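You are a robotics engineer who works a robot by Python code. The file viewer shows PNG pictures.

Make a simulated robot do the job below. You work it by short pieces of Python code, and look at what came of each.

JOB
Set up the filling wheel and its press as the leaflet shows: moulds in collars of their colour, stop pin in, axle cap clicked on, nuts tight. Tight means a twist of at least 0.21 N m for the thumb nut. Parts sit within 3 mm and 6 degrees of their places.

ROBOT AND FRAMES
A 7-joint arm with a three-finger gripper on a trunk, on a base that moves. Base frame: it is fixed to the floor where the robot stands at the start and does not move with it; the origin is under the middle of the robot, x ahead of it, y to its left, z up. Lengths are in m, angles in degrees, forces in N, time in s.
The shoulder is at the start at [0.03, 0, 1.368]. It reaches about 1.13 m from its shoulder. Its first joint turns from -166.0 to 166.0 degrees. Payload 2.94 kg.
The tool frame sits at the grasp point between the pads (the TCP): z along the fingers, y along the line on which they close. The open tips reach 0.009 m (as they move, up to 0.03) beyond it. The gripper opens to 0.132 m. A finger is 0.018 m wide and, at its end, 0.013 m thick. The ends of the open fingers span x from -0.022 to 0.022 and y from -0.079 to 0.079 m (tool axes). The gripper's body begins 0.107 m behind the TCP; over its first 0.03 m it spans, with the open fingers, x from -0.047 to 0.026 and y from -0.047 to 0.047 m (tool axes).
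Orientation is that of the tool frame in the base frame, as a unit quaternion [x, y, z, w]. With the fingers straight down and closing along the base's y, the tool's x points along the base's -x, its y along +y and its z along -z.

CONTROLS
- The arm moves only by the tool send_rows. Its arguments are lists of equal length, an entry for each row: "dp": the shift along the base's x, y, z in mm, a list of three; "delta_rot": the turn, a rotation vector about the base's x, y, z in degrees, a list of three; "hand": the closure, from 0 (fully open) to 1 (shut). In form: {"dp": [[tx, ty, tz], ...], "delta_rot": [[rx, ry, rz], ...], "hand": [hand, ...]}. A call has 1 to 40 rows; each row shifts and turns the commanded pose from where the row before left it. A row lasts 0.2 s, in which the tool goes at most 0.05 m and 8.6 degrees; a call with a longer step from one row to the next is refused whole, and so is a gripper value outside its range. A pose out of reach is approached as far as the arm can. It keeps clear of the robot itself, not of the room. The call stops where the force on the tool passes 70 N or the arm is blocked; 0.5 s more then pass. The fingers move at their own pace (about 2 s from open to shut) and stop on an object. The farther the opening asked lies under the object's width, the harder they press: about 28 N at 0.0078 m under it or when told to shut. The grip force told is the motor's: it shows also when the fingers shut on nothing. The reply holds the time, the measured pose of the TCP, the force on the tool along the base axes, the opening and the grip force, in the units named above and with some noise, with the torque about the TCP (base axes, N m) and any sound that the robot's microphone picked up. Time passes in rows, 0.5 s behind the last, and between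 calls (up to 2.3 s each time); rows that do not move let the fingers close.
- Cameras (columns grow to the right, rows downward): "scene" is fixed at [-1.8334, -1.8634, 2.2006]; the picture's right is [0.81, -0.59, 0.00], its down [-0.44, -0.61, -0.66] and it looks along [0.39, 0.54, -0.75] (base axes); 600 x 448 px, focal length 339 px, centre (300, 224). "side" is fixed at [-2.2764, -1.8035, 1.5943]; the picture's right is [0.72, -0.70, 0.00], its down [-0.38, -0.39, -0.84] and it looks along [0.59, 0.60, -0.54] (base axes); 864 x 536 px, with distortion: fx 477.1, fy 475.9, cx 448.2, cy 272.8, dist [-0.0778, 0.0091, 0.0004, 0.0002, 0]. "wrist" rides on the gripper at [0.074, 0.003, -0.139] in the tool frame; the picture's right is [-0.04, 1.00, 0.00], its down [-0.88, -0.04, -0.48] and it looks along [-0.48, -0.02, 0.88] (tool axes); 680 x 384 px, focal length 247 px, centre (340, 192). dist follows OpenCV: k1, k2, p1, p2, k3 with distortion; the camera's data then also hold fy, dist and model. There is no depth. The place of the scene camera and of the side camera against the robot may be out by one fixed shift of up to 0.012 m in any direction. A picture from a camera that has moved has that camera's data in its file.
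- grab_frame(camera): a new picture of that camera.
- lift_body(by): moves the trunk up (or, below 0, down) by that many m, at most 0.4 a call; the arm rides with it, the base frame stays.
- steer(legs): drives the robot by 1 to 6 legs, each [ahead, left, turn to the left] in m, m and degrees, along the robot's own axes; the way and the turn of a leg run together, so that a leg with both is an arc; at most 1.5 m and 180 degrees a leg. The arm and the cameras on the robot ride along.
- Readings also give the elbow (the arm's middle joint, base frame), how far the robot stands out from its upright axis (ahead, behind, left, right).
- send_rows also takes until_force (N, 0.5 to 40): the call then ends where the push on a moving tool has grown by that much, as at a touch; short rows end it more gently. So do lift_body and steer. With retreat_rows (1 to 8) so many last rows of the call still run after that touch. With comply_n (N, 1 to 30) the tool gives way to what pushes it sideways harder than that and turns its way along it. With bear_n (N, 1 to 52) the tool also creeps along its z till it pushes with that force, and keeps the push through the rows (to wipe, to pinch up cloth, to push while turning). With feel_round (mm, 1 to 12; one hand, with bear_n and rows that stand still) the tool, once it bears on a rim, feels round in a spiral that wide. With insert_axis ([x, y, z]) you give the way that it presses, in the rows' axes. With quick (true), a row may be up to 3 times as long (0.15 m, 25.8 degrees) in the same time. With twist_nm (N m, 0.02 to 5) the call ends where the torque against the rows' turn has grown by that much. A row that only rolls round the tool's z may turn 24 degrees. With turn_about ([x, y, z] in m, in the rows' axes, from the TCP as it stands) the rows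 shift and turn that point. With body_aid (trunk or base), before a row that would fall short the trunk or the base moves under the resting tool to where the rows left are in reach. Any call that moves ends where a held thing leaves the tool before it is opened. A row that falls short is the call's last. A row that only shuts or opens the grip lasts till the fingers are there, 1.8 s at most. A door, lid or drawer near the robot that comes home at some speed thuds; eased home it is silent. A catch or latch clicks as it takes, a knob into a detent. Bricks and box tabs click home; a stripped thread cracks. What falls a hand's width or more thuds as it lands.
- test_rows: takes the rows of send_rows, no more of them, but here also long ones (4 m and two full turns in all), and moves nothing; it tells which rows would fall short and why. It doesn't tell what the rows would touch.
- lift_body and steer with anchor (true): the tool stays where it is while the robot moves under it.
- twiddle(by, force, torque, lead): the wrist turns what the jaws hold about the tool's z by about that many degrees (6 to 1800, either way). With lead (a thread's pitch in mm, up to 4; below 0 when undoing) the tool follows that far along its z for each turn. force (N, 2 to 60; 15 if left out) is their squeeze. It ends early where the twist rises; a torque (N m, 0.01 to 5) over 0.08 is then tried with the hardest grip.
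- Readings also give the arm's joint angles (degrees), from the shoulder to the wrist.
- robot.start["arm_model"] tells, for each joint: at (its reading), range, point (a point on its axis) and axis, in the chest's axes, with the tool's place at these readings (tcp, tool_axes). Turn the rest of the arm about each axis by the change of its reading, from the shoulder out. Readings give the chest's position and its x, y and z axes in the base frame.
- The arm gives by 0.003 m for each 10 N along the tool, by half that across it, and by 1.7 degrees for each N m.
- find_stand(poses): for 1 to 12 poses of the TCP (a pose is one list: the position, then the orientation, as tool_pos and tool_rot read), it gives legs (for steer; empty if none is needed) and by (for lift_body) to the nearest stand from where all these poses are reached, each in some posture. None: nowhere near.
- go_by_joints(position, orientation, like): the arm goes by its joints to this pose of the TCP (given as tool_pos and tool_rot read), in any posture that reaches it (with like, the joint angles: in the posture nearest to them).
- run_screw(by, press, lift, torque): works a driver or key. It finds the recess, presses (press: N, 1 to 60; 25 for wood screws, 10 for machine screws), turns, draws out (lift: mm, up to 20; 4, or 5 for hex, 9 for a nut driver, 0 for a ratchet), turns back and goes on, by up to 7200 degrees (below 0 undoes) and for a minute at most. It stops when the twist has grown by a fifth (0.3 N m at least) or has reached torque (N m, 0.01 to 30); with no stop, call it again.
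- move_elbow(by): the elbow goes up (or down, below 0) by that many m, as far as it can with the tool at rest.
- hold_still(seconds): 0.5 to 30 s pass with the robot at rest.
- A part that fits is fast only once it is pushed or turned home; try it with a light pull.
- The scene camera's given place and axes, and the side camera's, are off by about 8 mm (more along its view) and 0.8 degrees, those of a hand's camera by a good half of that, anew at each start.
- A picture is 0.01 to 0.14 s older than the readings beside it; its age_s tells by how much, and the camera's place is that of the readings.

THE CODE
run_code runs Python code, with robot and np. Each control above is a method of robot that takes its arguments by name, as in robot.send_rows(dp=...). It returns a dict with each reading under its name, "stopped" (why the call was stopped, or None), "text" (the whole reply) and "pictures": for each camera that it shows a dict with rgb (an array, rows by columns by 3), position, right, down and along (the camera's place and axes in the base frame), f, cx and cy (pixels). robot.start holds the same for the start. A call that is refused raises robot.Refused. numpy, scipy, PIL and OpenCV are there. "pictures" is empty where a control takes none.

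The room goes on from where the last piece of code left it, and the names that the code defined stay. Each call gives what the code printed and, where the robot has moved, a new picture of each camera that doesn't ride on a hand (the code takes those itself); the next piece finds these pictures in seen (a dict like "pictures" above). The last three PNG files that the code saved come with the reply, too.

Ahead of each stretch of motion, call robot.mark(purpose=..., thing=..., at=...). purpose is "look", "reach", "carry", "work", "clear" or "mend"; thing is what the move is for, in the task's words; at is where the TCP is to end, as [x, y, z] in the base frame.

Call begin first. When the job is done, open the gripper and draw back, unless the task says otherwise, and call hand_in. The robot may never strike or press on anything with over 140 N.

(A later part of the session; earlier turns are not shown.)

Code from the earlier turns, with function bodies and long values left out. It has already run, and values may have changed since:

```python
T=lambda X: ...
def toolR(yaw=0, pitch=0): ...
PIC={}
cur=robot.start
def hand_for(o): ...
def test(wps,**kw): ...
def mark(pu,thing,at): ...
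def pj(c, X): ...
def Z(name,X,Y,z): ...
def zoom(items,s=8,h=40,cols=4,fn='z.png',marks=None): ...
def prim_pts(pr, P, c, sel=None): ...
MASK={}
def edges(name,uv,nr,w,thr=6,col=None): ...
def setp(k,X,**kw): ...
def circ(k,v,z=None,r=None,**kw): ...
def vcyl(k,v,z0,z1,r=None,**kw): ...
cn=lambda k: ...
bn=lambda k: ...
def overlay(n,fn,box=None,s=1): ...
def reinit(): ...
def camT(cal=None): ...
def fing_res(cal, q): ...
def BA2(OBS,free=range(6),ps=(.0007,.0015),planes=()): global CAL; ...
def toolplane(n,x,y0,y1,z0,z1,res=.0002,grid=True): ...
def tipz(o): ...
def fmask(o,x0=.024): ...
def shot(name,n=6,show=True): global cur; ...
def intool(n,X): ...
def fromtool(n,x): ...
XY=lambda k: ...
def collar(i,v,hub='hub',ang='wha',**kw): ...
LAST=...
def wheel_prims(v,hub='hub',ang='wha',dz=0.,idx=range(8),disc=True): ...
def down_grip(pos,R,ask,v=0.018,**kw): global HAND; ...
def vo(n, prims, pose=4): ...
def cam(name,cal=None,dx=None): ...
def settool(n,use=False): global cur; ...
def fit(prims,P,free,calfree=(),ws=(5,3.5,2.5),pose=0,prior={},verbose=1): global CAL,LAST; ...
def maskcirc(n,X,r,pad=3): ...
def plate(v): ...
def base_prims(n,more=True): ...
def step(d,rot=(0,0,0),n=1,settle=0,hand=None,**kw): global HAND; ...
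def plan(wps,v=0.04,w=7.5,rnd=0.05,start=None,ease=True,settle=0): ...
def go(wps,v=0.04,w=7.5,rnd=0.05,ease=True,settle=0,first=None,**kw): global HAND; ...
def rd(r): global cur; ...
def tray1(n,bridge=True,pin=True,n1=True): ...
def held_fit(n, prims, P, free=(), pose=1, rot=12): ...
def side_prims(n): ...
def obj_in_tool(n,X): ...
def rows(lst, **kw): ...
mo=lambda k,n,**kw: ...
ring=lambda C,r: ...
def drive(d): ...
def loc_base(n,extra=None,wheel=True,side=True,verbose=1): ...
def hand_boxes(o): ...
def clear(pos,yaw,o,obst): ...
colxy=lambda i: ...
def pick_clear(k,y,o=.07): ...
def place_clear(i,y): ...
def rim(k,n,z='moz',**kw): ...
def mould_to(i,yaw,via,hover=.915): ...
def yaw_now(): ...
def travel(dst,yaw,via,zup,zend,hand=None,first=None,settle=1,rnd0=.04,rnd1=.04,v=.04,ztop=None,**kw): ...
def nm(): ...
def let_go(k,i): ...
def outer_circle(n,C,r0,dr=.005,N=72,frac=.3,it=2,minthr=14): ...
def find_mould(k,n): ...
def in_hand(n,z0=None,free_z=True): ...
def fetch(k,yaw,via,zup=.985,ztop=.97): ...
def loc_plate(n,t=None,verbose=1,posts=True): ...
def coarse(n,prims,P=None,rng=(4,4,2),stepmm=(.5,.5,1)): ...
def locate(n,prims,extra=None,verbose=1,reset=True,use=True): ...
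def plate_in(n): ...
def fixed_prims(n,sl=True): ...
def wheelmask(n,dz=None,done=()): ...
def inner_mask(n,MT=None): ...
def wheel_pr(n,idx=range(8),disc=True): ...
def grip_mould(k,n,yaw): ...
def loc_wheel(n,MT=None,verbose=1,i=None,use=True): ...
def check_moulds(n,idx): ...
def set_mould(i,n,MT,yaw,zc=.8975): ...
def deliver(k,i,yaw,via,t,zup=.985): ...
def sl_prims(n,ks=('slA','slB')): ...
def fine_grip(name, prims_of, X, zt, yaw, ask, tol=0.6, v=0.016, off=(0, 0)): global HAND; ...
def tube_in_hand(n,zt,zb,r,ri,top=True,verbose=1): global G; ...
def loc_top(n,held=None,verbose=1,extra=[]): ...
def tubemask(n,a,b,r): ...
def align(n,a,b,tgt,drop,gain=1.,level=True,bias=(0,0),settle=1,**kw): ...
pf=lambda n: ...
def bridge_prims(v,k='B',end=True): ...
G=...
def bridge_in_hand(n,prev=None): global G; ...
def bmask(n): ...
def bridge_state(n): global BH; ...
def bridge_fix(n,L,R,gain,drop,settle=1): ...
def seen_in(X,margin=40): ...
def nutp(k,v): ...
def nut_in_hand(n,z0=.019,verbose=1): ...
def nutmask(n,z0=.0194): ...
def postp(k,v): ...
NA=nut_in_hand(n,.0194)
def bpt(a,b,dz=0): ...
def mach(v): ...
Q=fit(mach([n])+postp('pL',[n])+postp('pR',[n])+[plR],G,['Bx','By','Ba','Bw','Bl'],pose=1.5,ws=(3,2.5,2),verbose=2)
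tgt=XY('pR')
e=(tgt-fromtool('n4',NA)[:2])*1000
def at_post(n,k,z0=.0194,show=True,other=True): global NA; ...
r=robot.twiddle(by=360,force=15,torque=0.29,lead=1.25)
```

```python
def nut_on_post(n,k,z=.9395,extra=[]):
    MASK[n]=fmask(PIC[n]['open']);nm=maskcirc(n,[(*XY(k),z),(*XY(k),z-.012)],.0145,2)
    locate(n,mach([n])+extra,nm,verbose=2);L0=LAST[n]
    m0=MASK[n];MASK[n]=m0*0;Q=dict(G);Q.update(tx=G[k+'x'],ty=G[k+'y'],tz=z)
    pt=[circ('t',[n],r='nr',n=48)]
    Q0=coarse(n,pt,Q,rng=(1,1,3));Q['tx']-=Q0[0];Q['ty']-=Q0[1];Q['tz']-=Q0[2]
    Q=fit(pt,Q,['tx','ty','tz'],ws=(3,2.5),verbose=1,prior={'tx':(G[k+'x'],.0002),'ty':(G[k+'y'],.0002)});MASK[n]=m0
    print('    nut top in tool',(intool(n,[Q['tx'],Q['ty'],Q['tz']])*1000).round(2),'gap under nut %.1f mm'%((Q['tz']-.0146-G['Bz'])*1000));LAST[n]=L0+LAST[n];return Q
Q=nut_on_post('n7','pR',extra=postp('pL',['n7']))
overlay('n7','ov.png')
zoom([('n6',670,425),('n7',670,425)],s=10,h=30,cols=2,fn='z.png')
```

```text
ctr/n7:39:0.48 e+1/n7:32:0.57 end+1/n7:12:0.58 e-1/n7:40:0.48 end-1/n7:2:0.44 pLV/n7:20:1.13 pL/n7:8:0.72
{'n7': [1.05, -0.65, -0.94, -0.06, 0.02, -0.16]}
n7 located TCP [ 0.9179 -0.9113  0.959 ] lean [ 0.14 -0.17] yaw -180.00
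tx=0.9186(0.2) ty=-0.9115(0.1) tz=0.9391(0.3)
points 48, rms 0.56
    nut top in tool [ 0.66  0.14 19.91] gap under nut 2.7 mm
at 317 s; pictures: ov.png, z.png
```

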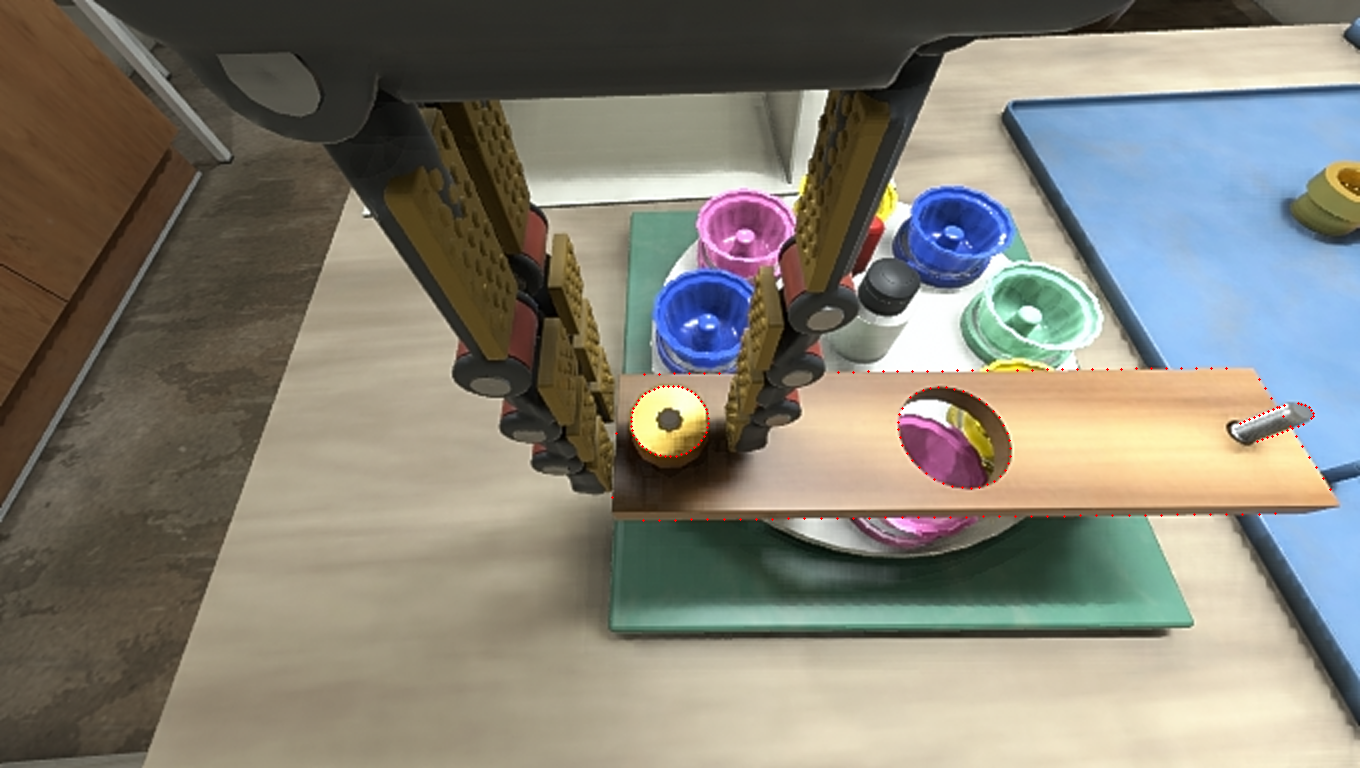

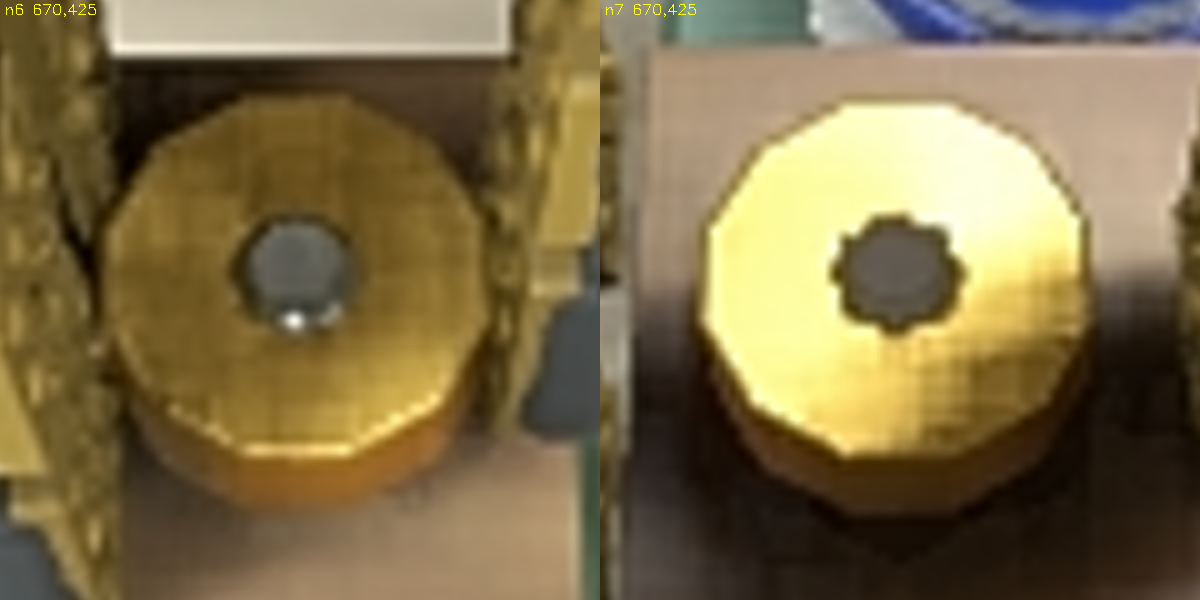

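```python
r=robot.twiddle(by=1440,force=15,torque=0.29,lead=1.25);rd(r);print(r['text'])
HAND=hand_for(r['opening'])
shot('n8')
```

```text
t=378.3 TCP [ 0.9194 -0.9113  0.9556] F [ 0.5 -0.2  0.1] M [-0.    0.01 -0.02] open 0.0406 grip 0.0 stop the twist at the wrist rose to the torque asked for
   ['fingers rolled: 723.0', 'strokes: 7', 'stopped: the twist at the wrist rose to the torque asked for']
clock: 378.3
tool_pos: [0.4986, -1.1947, 0.9556]
tool_rot: [0.425, 0.905, -0.001, -0.001]
ft_force: [0.3, 0.1, 0.1]
mean force: [0.34, -0.39, 0.07]
moment: [0.0, 0.01, -0.02]
opening: 0.0406
grip_force: 0.0
joint angles: [55.4, 66.3, 8.8, 38.3, -0.2, 66.3, -4.7]
elbow: [0.2658, -0.8628, 1.359]
trunk travel left (down, up): [-0.313, 0.227]
robot x, y, heading: [-0.0072, -0.5118, 0.4]
stands out: [0.565, 0.283, 0.27, 0.748]
chest position: [-0.0051, -0.517, 1.2473]
chest axes: [[1.0, 0.0073, -0.0045], [-0.0073, 1.0, 0.0048], [0.0045, -0.0048, 1.0]]
fingers rolled: 723.0
strokes: 7
stopped: the twist at the wrist rose to the torque asked for
n8 TCP [ 0.9181 -0.9104  0.9579] lean [-0.1  -0.17] yaw -27.66 vs reading [-0.9  1.4  2.3]
at 378 s; pictures: scene, side, n8.png
```

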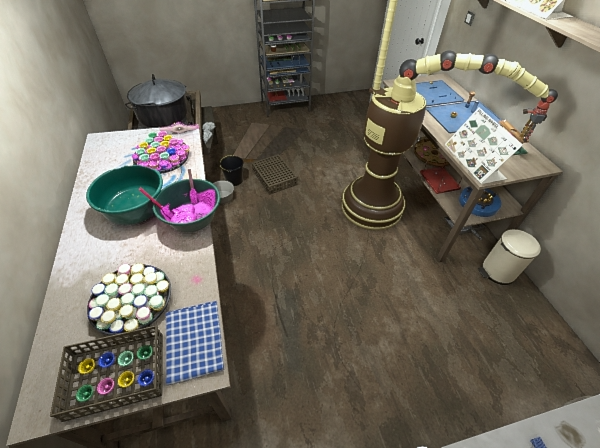

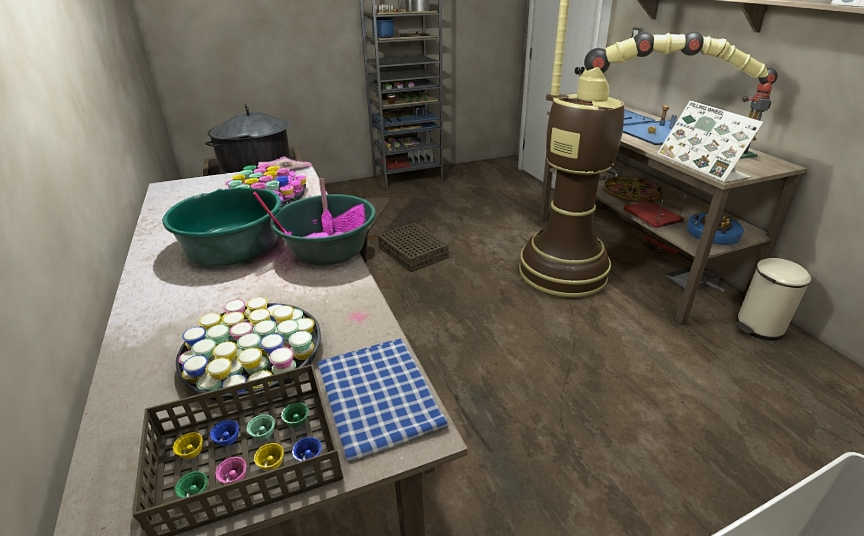

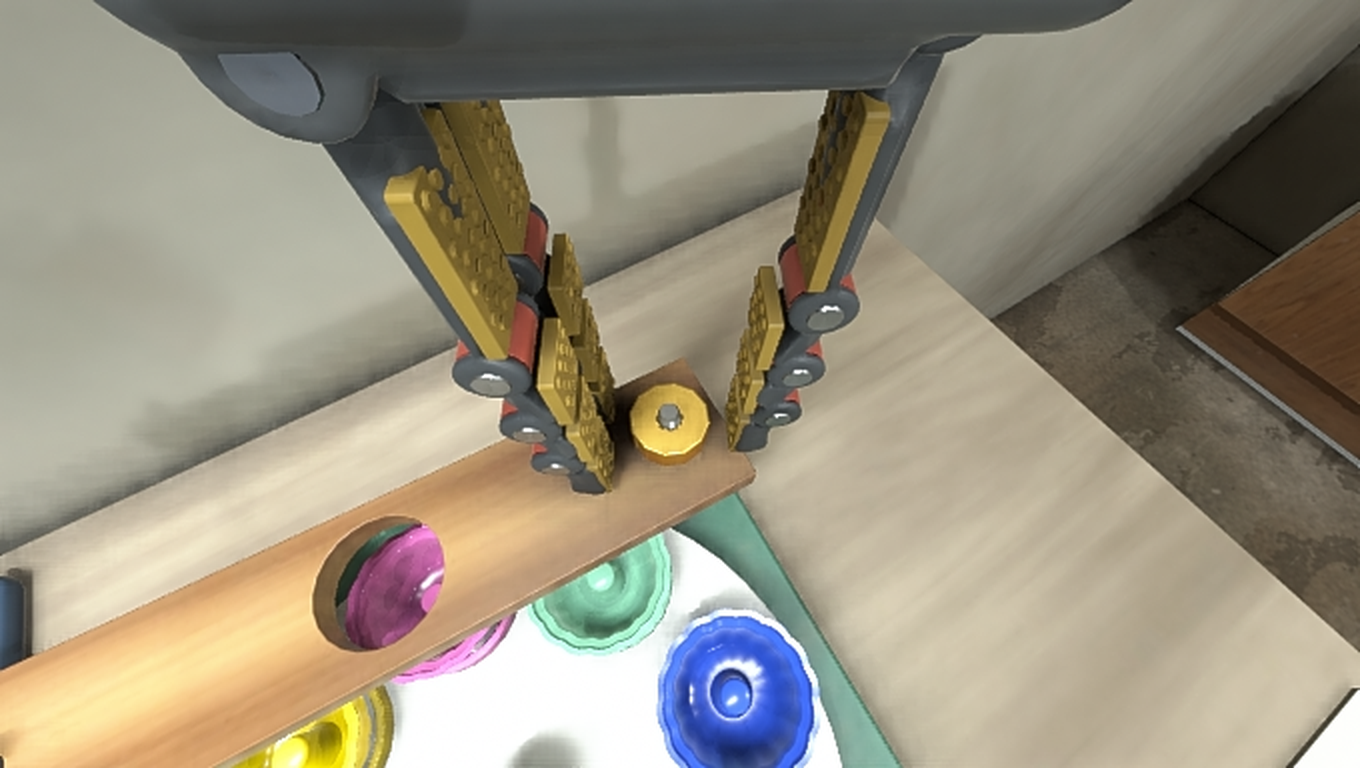

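```python
Q=nut_on_post('n8','pR',z=.937)
zoom([('n8',670,425),('n3',670,425),('n1',377,642)],s=10,h=30,cols=3,fn='z.png')
# flats of nut 2
def poly_angle(n,C,r=.0134):
    a=np.radians(np.arange(0,360,2.));u=np.stack([np.cos(a),np.sin(a),0*a],1);X=np.array(C)+r*u;c=cam(n)
    uv=pj(c,X);t=pj(c,X+1e-4*np.stack([-u[:,1],u[:,0],0*a],1))-uv;t/=np.linalg.norm(t,axis=1,keepdims=True);nr=np.stack([-t[:,1],t[:,0]],1)
    e,ok=edges(n,uv,nr,3,6,None);P=np.array([Z(n,*q,C[2]) for q in e[ok]])-C;rr=np.hypot(P[:,0],P[:,1]);aa=np.arctan2(P[:,1],P[:,0])
    A=np.stack([np.ones_like(aa),np.cos(aa),np.sin(aa),np.cos(2*aa),np.sin(2*aa),np.cos(12*aa),np.sin(12*aa)],1);k=np.linalg.lstsq(A,rr,rcond=None)[0]
    return 'corner at %.1f deg (mod 30), amp %.2f mm'%(np.degrees(np.arctan2(k[6],k[5]))/12,np.hypot(k[5],k[6])*1000)
for n in ['n1','n2','n3','c1']: print(n,poly_angle(n,np.array([*XY('n2'),G['nz']])),'| nut1',poly_angle(n,np.array([*XY('n1'),G['nz']])))
print(Z('n1',330,560,.835),Z('n1',300,690,.835),Z('n1',335,560,.826),Z('n2',235,560,.835),Z('n2',200,660,.835))
```

```text
ctr/n8:40:0.76 e+1/n8:28:0.92 e-1/n8:29:0.19 end-1/n8:7:0.25
{'n8': [0.48, -1.16, -1.19, -0.02, 0.01, -0.08]}
n8 located TCP [ 0.9185 -0.9117  0.9567] lean [-0.12 -0.19] yaw -27.74
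tx=0.9184(0.1) ty=-0.9115(0.1) tz=0.9371(0.3)
points 48, rms 0.54
    nut top in tool [ 0.18  0.17 19.59] gap under nut 0.7 mm
n1 corner at -9.3 deg (mod 30), amp 0.17 mm | nut1 corner at 13.0 deg (mod 30), amp 0.16 mm
n2 corner at -9.4 deg (mod 30), amp 0.17 mm | nut1 corner at 13.9 deg (mod 30), amp 0.20 mm
n3 corner at -9.4 deg (mod 30), amp 0.19 mm | nut1 corner at 14.1 deg (mod 30), amp 0.14 mm
c1 corner at -9.6 deg (mod 30), amp 0.22 mm | nut1 corner at 13.5 deg (mod 30), amp 0.20 mm
[0.8477 0.1375 0.835 ] [0.8028 0.1352 0.835 ] [0.8493 0.1415 0.826 ] [0.8386 0.1347 0.835 ] [0.8114 0.134  0.835 ]
at 378 s; pictures: z.png
```

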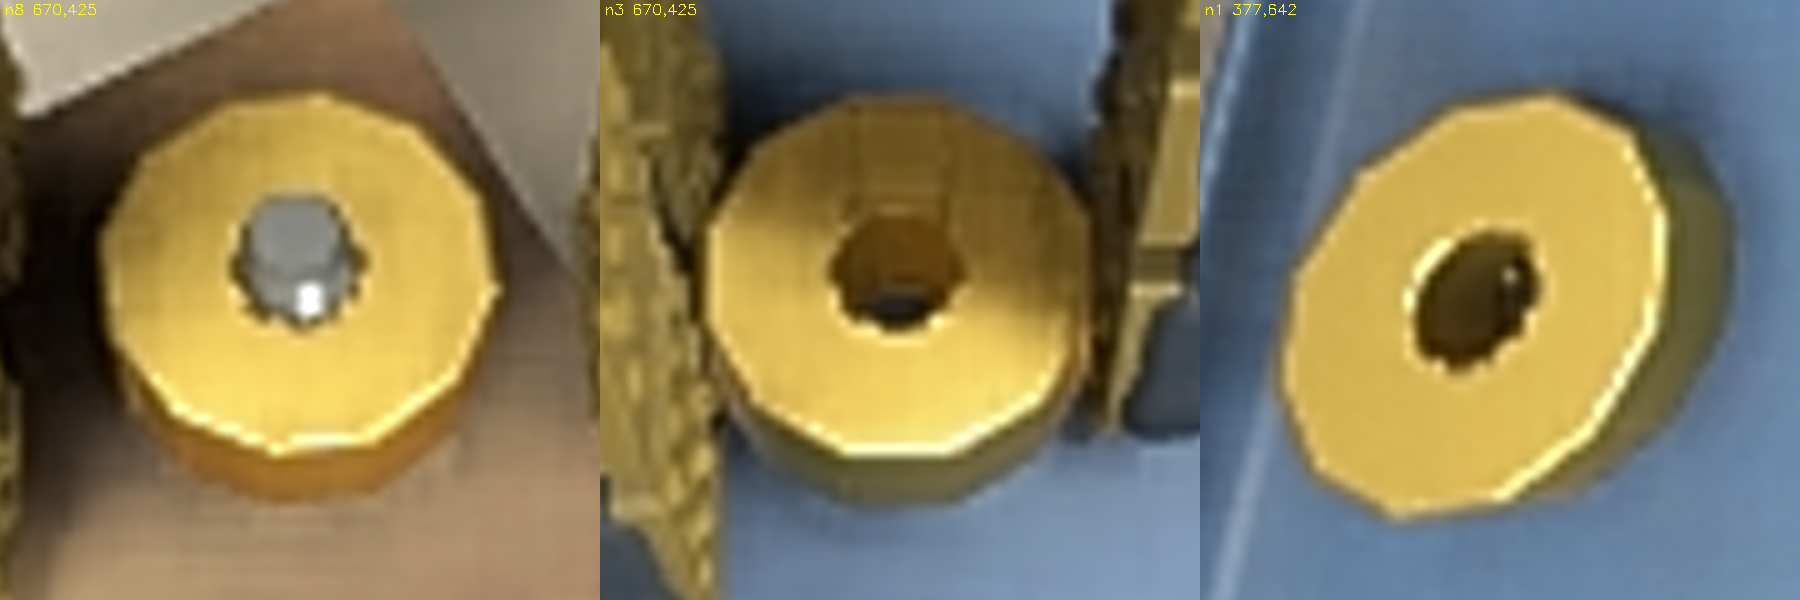

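```python
mk={n:[pj(cam(n),np.array([[a,b,z] for a in np.linspace(.79,.85,13)])) for b,z in ((.128,.8255),(.132,.8255),(.136,.835),(.140,.835))] for n in ['n1','n2','c1','w1','q1']}
zoom([(n,*pj(cam(n),np.array([[.817,.125,.83]]))[0]) for n in ['n1','n2','w1','q1']],s=7,h=48,cols=2,fn='z.png',marks=mk)
```

```text
at 378 s; pictures: z.png
```

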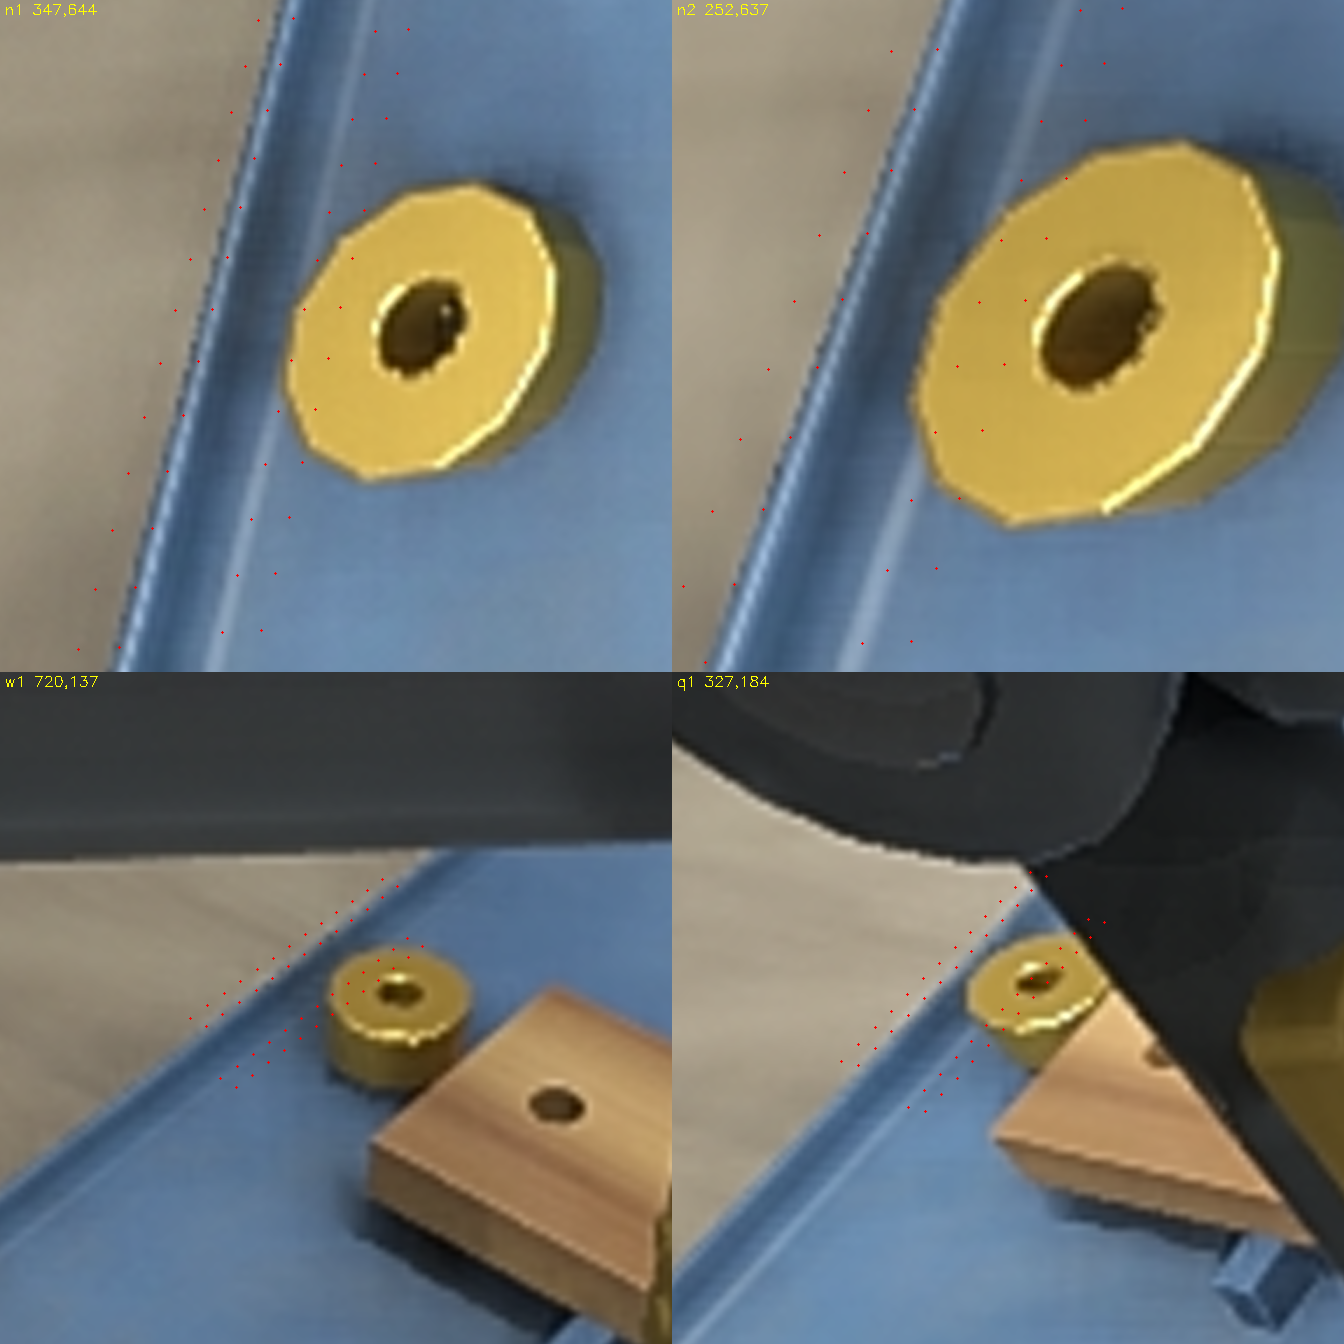

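```python
mark('clear','thumb nut',(0.9188,-0.9114,1.0))
HAND=hand_for(0.0406)
p0=T(cur['tool_pos'])
W=[((p0[0],p0[1],1.02),toolR(-27.7)),((0.86,-0.45,1.03),toolR(30)),((.817,.110,.98),toolR(97)),((.817,.110,.90),toolR(97))]
test(W)
mark('reach','thumb nut',(0.817,0.110,0.859))
travel((0.8170,0.1101),97.5,[(0.86,-0.35,1.025)],1.02,0.895,hand=0.040,ztop=0.97,settle=2)
shot('n9')
```

```text
every row is in reach
t=386.2 TCP [0.8164 0.1105 0.8939] F [-0.2 -0.  -0.2] M [ 0.03 -0.01  0.  ] open 0.0394 grip 0.0 stop None
   rows 35 off target [-0.6  0.4 -1.1] j [-20.5, 69.9, 10.6, 36.9, 0.3, 62.1, -54.4]
n9 TCP [0.8167 0.1104 0.8937] lean [-0.14  0.16] yaw 97.75 vs reading [ 0.2 -0.2 -0.2]
at 386 s; pictures: scene, side, n9.png
```

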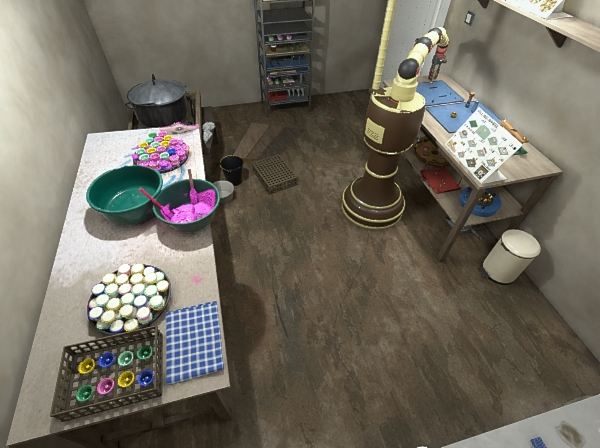

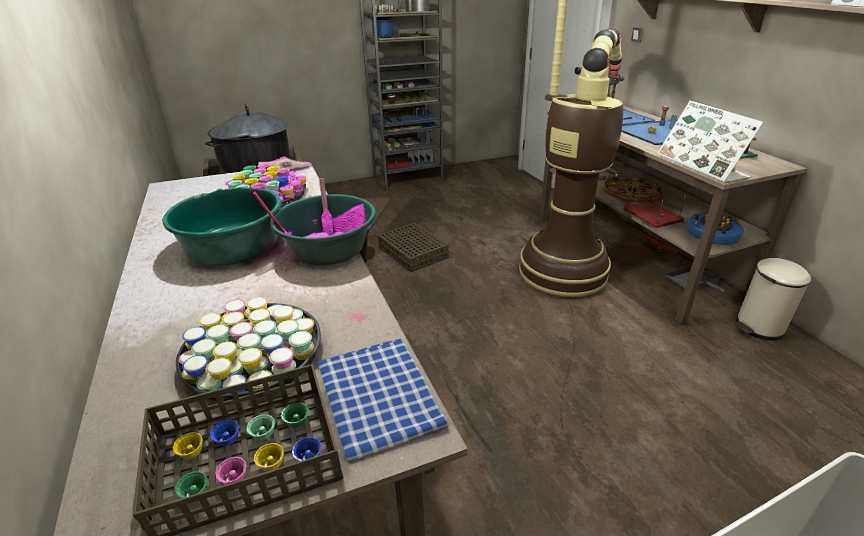

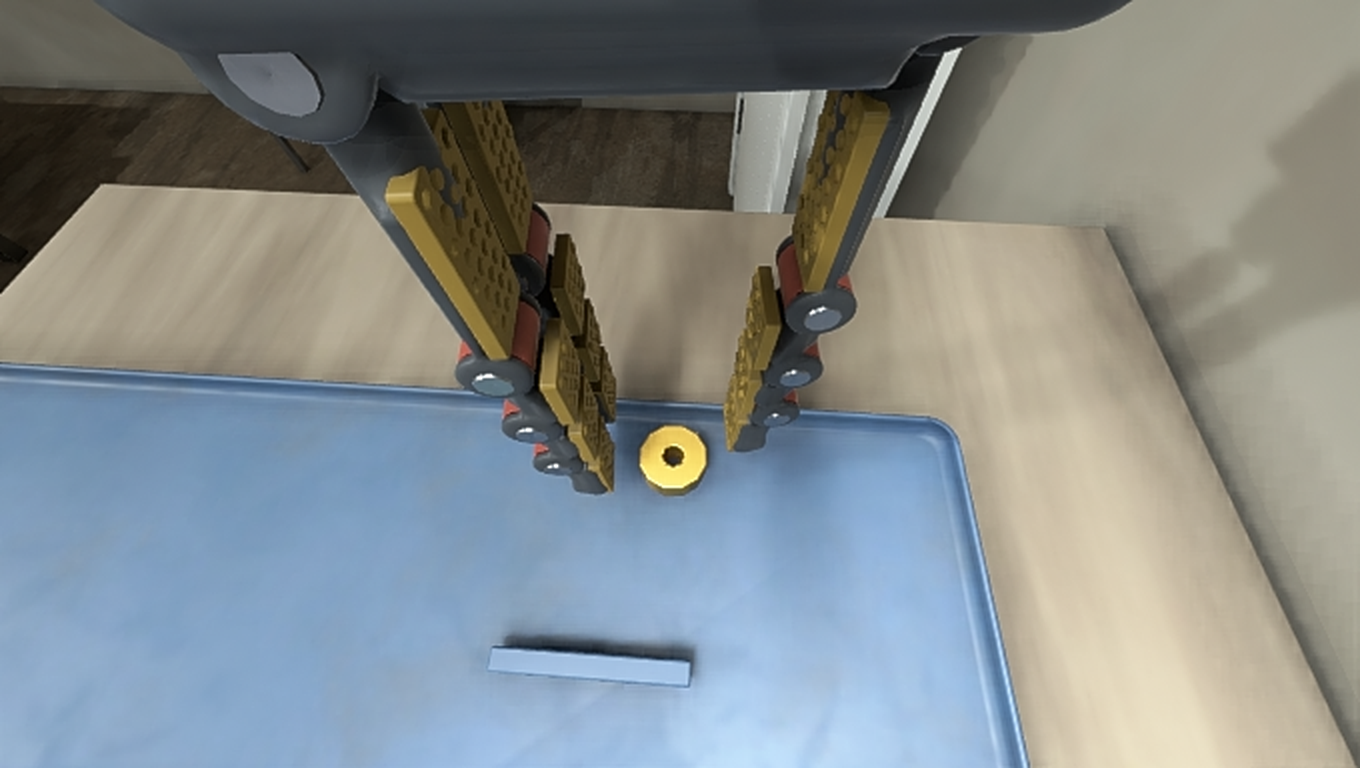

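```python
locate('n9',nutp('n2',['n9']),verbose=2)
X=np.array([*XY('n2'),G['nz']]);print(intool('n9',X)*1000, Z('n9',640,418,.8255),Z('n9',700,421,.8255))
go([((X[0],X[1],0.8595),toolR(97.5))],v=.016,settle=2,until_force=5)
shot('n10',show=False);locate('n10',nutp('n2',['n10']),verbose=2);print(intool('n10',X)*1000)
overlay('n10','ov.png',box=(500,300,840,540),s=3)
```

```text
n2/n9:48:0.43 n2/n9:16:0.29
{'n9': [-0.14, 0.98, 0.09, 0.01, 0.0, -0.0]}
n9 located TCP [0.8165 0.1114 0.8938] lean [-0.14  0.17] yaw 97.75
[ 1.547  -0.4549 53.9363] [0.7993 0.1323 0.8255] [0.8267 0.1333 0.8255]
t=388.2 TCP [0.8191 0.1078 0.86  ] F [0.2 0.  0.4] M [-0.05 -0.    0.  ] open 0.0394 grip 0.0 stop None
   rows 7 off target [ 2.  -2.3  0.5] j [-20.4, 73.2, 10.4, 35.0, 0.2, 60.8, -54.6]
n10 TCP [0.8183 0.1093 0.8598] lean [-0.07  0.21] yaw 97.72 vs reading [-0.2  1.6 -0.2]
n2/n10:48:0.42 n2/n10:16:0.22
{'n10': [-0.54, 0.75, -0.59, 0.0, 0.0, 0.0]}
n10 located TCP [0.8177 0.11   0.8593] lean [-0.07  0.21] yaw 97.72
[-0.0971  0.6344 19.4044]
at 388 s; pictures: scene, side, ov.png
```

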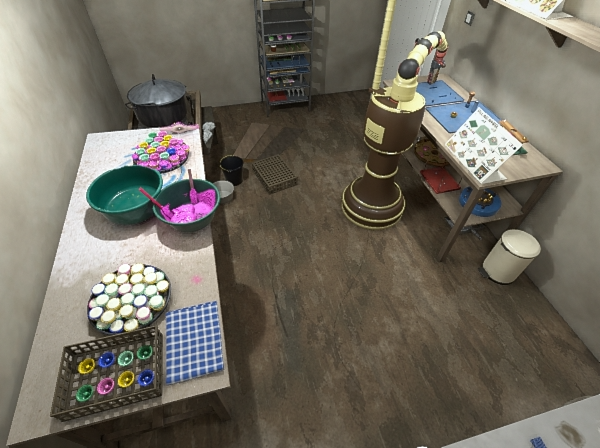

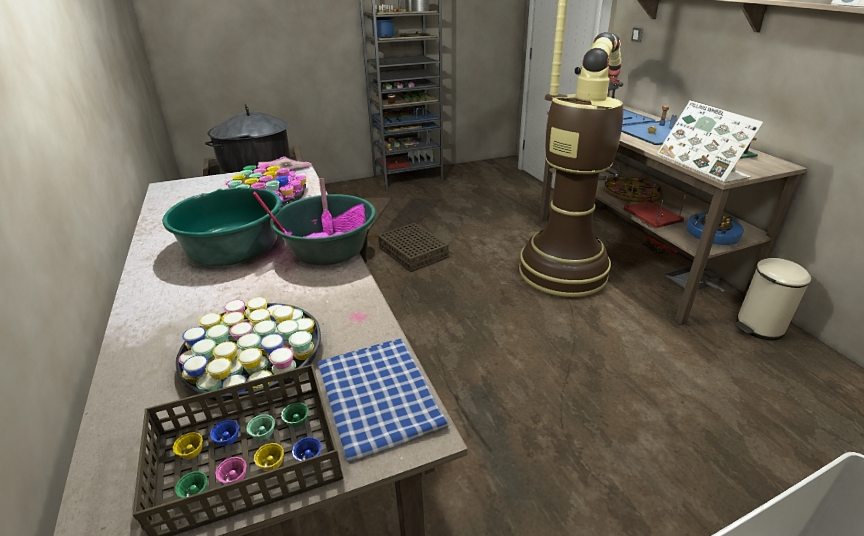

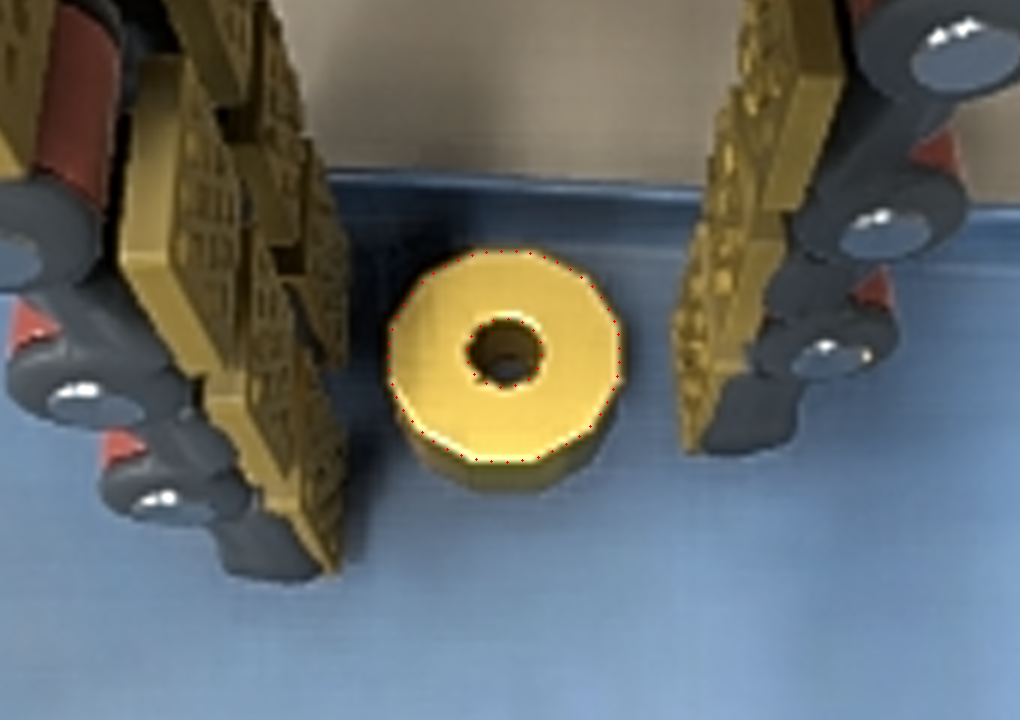

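```python
vv=['n4','n5','n6','n7']
Q=fit(sum([mach([n]) for n in vv],[])+postp('pL',vv),G,['pLx','pLy','ptz','ptr'],pose=1.5,ws=(2.5,2),verbose=1)
G.update(pLx=Q['pLx'],pLy=Q['pLy'],ptz=Q['ptz'],ptr=Q['ptr'])
settool('n10',True)
step((0,0,0),hand=hand_for(0.019))
shot('n11',show=False);NA=nut_in_hand('n11',.0194)
assert cur['opening']>0.024 and np.abs(NA[:2]).max()<.0012
mark('carry','thumb nut',(*XY('pL'),0.96))
travel(XY('pL')+[.0003,-.0002],0,[(0.86,-0.25,1.025),(0.90,-0.5,1.025)],0.95,0.985,ztop=1.015,settle=3,rnd1=.02)
def at_post(n,k,z0=.0194,show=True,other=True,extra=[]):
    global NA
    shot(n,show=False);MASK[n]=fmask(PIC[n]['open'])|nutmask(n,z0)
    pr=mach([n])+[dict(p,v=[n]) for p in extra]
    locate(n,pr,verbose=2);L0=LAST[n]
    NA=nut_in_hand(n,z0,verbose=0);Nb=fromtool(n,NA+[0,0,.0146]);print('    nut bottom',Nb,'off post',((Nb[:2]-XY(k))*1000).round(2),'tool axis off',((fromtool(n,(0,0,.025))[:2]-XY(k))*1000).round(2))
    LAST[n]=L0+LAST[n]
    if show: overlay(n,'ov.png')
    return Nb
Nb=at_post('n12','pL')
```

```text
pLx=0.9256(0.0) pLy=-0.6952(0.1) ptz=0.9419(0.1) ptr=0.0031(0.1)
points 604, rms 0.45
{'n4': [-0.45, 0.95, 0.27, 0.03, 0.01, 0.01], 'n5': [-0.14, 0.26, 0.56, 0.04, 0.01, -0.01], 'n6': [0.09, -0.8, -0.53, -0.03, 0.02, -0.08], 'n7': [0.96, -0.58, -1.05, -0.05, -0.01, -0.07]}
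n10 located TCP [0.8177 0.11   0.8593] lean [-0.07  0.21] yaw 97.72
t=389.8 TCP [0.819  0.1097 0.8596] F [-0.1  0.2  0. ] M [0.05 0.03 0.03] open 0.0269 grip 27.2 stop None
n11 TCP [0.8172 0.11   0.8599] lean [-0.07  0.06] yaw 97.55 vs reading [-1.6  1.   0.3]
tx=0.8167(0.1) ty=0.1100(0.1)
points 50, rms 0.43
    nut top in tool [-0.07  0.39 19.4 ]
t=396.5 TCP [ 0.9283 -0.6973  0.984 ] F [-0.2 -0.2 -0.2] M [-0.01 -0.03  0.02] open 0.0269 grip 27.2 stop None
   rows 30 off target [ 2.4 -1.9 -1. ] j [41.0, 45.5, 20.4, 58.9, -0.5, 55.0, -17.6]
n12 TCP [ 0.927  -0.6957  0.9835] lean [-0.16 -0.27] yaw -0.10 vs reading [-0.5  2.  -0.5]
ctr/n12:40:0.63 e+1/n12:36:0.85 end+1/n12:3:0.34 e-1/n12:29:0.51 end-1/n12:9:0.81
{'n12': [0.04, -1.15, 0.49, -0.01, 0.01, -0.11]}
n12 located TCP [ 0.927  -0.697   0.9839] lean [-0.18 -0.28] yaw -0.22
    nut top in tool [-0.04  0.2  19.4 ]
    nut bottom [ 0.927  -0.6969  0.9499] off post [ 1.4  -1.76] tool axis off [ 1.39 -1.92]
at 397 s; pictures: scene, side, ov.png
```

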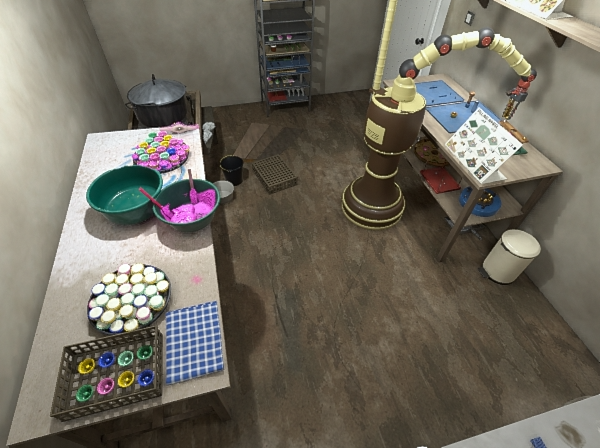

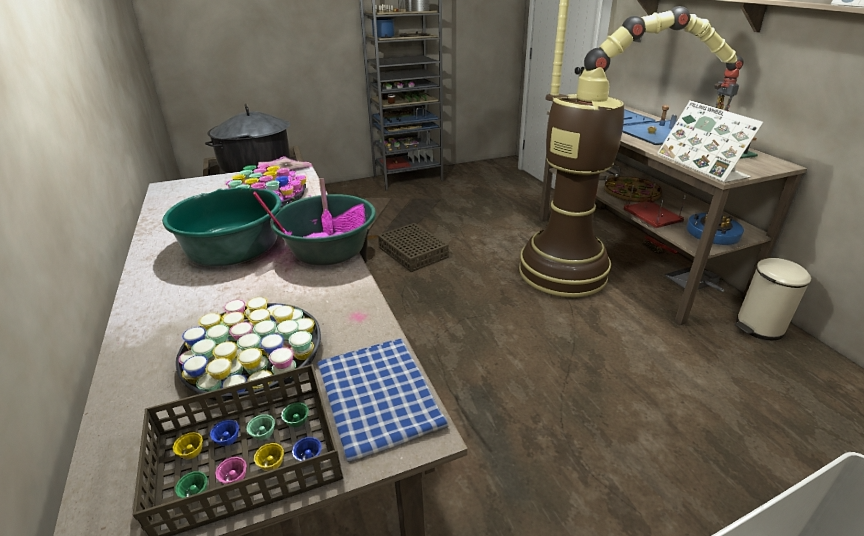

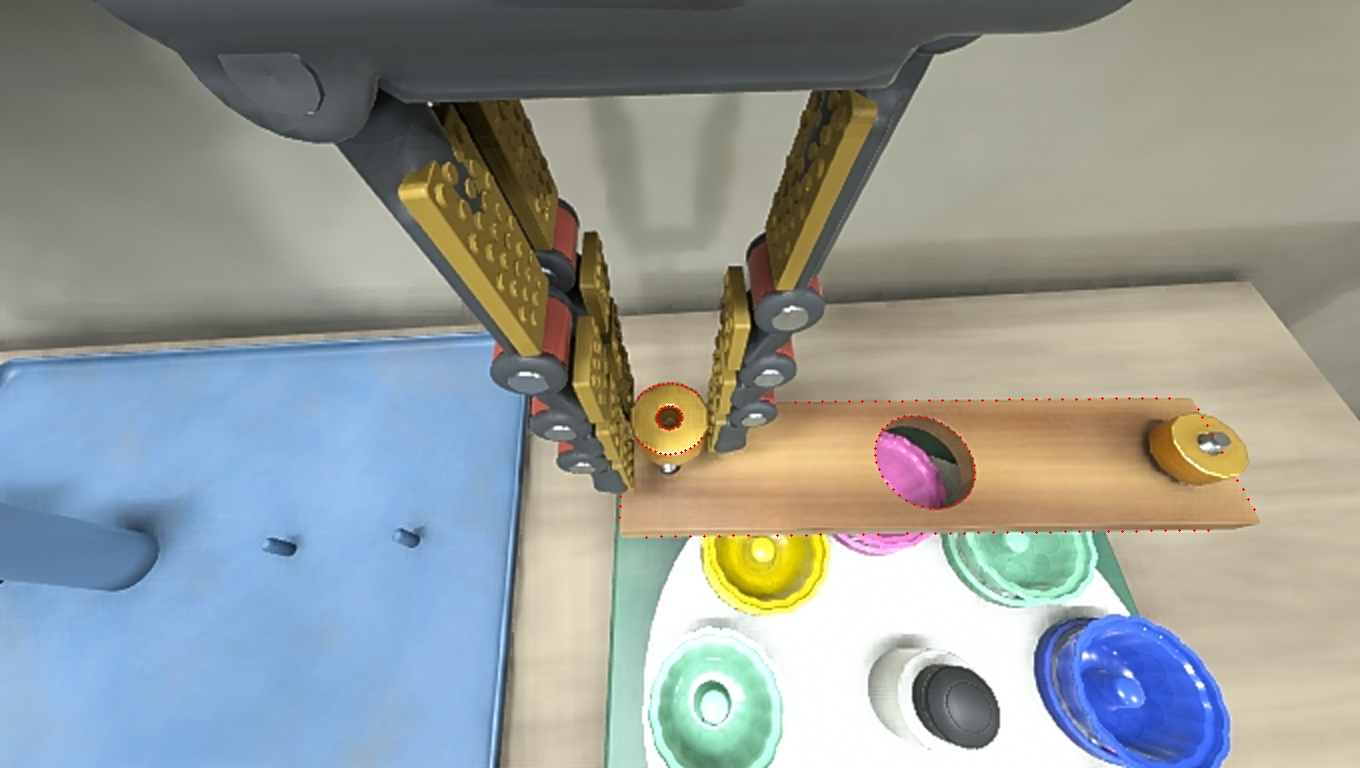

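```python
e=(XY('pL')-Nb[:2])*1000
rows([((e[0]*.75,e[1]*.75,-4),2),((0.,0,0),1)],)
Nb=at_post('n13','pL',show=False)
zoom([('n12',670,445),('n13',670,445)],s=10,h=30,cols=2,fn='z.png',marks={n:[pj(cam(n),ring((*XY('pL'),.9218),.0039))] for n in('n12','n13')})
```

```text
t=397.4 TCP [ 0.9263 -0.6946  0.9803] F [ 0.3  0.2 -0.6] M [ 0.01  0.02 -0.02] open 0.0269 grip 27.7 stop None
n13 TCP [ 0.9262 -0.6949  0.9808] lean [-0.16 -0.34] yaw -0.15 vs reading [-0.2 -0.3  0.5]
ctr/n13:40:0.57 e+1/n13:38:0.59 end+1/n13:2:1.18 e-1/n13:29:0.39 end-1/n13:8:0.52
{'n13': [-0.47, 0.28, -0.15, 0.03, 0.02, -0.09]}
n13 located TCP [ 0.9257 -0.6947  0.9806] lean [-0.18 -0.31] yaw -0.24
    nut top in tool [-0.06  0.2  19.4 ]
    nut bottom [ 0.9256 -0.6947  0.9466] off post [0.05 0.52] tool axis off [0.02 0.37]
at 397 s; pictures: scene, side, z.png
```

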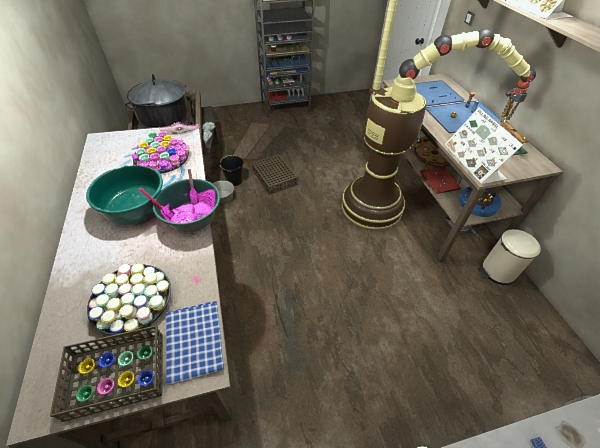

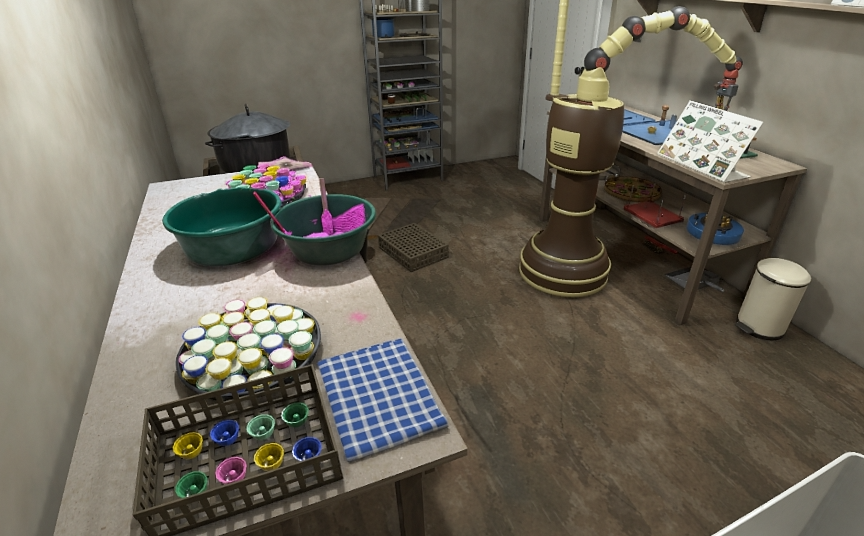

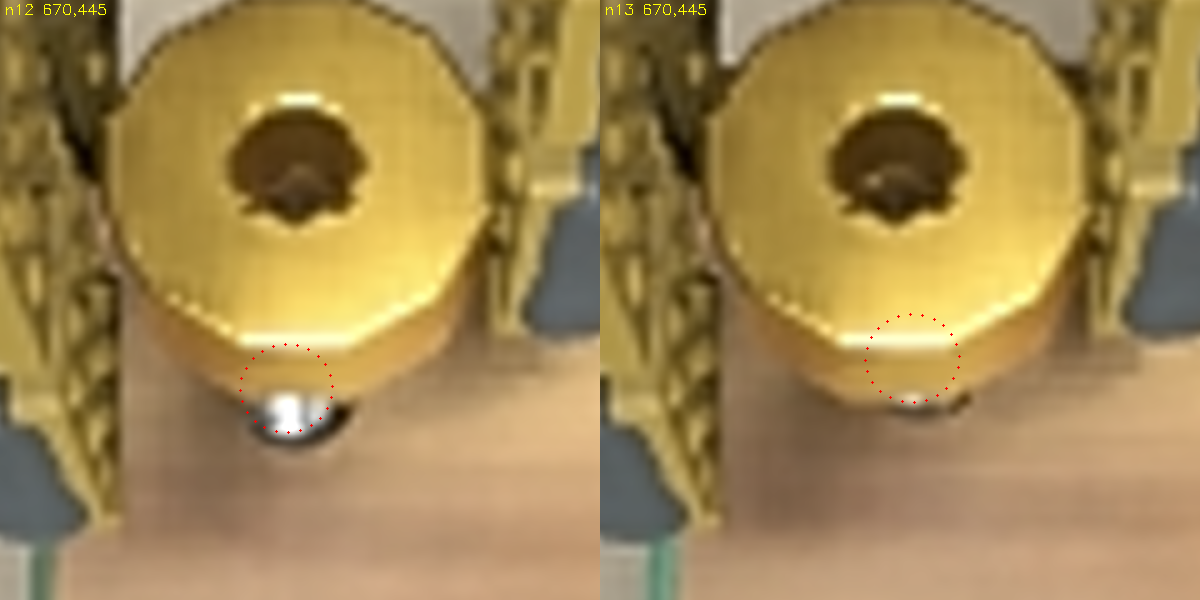

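```python
r=rows([((-0.2,-0.35,-1),1),((0,0,-8),4),((0,0,-13),5)],until_force=3.5)
Nb=at_post('n14','pL',show=False)
zoom([('n14',670,425)],s=10,h=30,cols=1,fn='z.png')
```

```text
t=400.2 TCP [ 0.9267 -0.6953  0.961 ] F [ 0.2  1.9 -0.2] M [ 0.06 -0.01  0.02] open 0.0269 grip 26.7 stop stopped in row 10: the force on the tool changed by as much as was asked; the commanded pose now lies on the row's line, as far along as the tool got
n14 TCP [ 0.9243 -0.6942  0.9608] lean [-0.24 -0.18] yaw -0.09 vs reading [-1.8  1.9 -0.2]
ctr/n14:40:0.61 e+1/n14:39:0.65 end+1/n14:1:0.25 e-1/n14:33:0.53 end-1/n14:6:0.13
{'n14': [1.05, -0.97, -0.4, 0.03, -0.01, -0.11]}
n14 located TCP [ 0.9253 -0.6952  0.9604] lean [-0.23 -0.15] yaw -0.20
    nut top in tool [ 0.02  0.16 19.4 ]
    nut bottom [ 0.9252 -0.6952  0.9264] off post [-0.38  0.02] tool axis off [-0.32 -0.12]
at 400 s; pictures: scene, side, z.png
```

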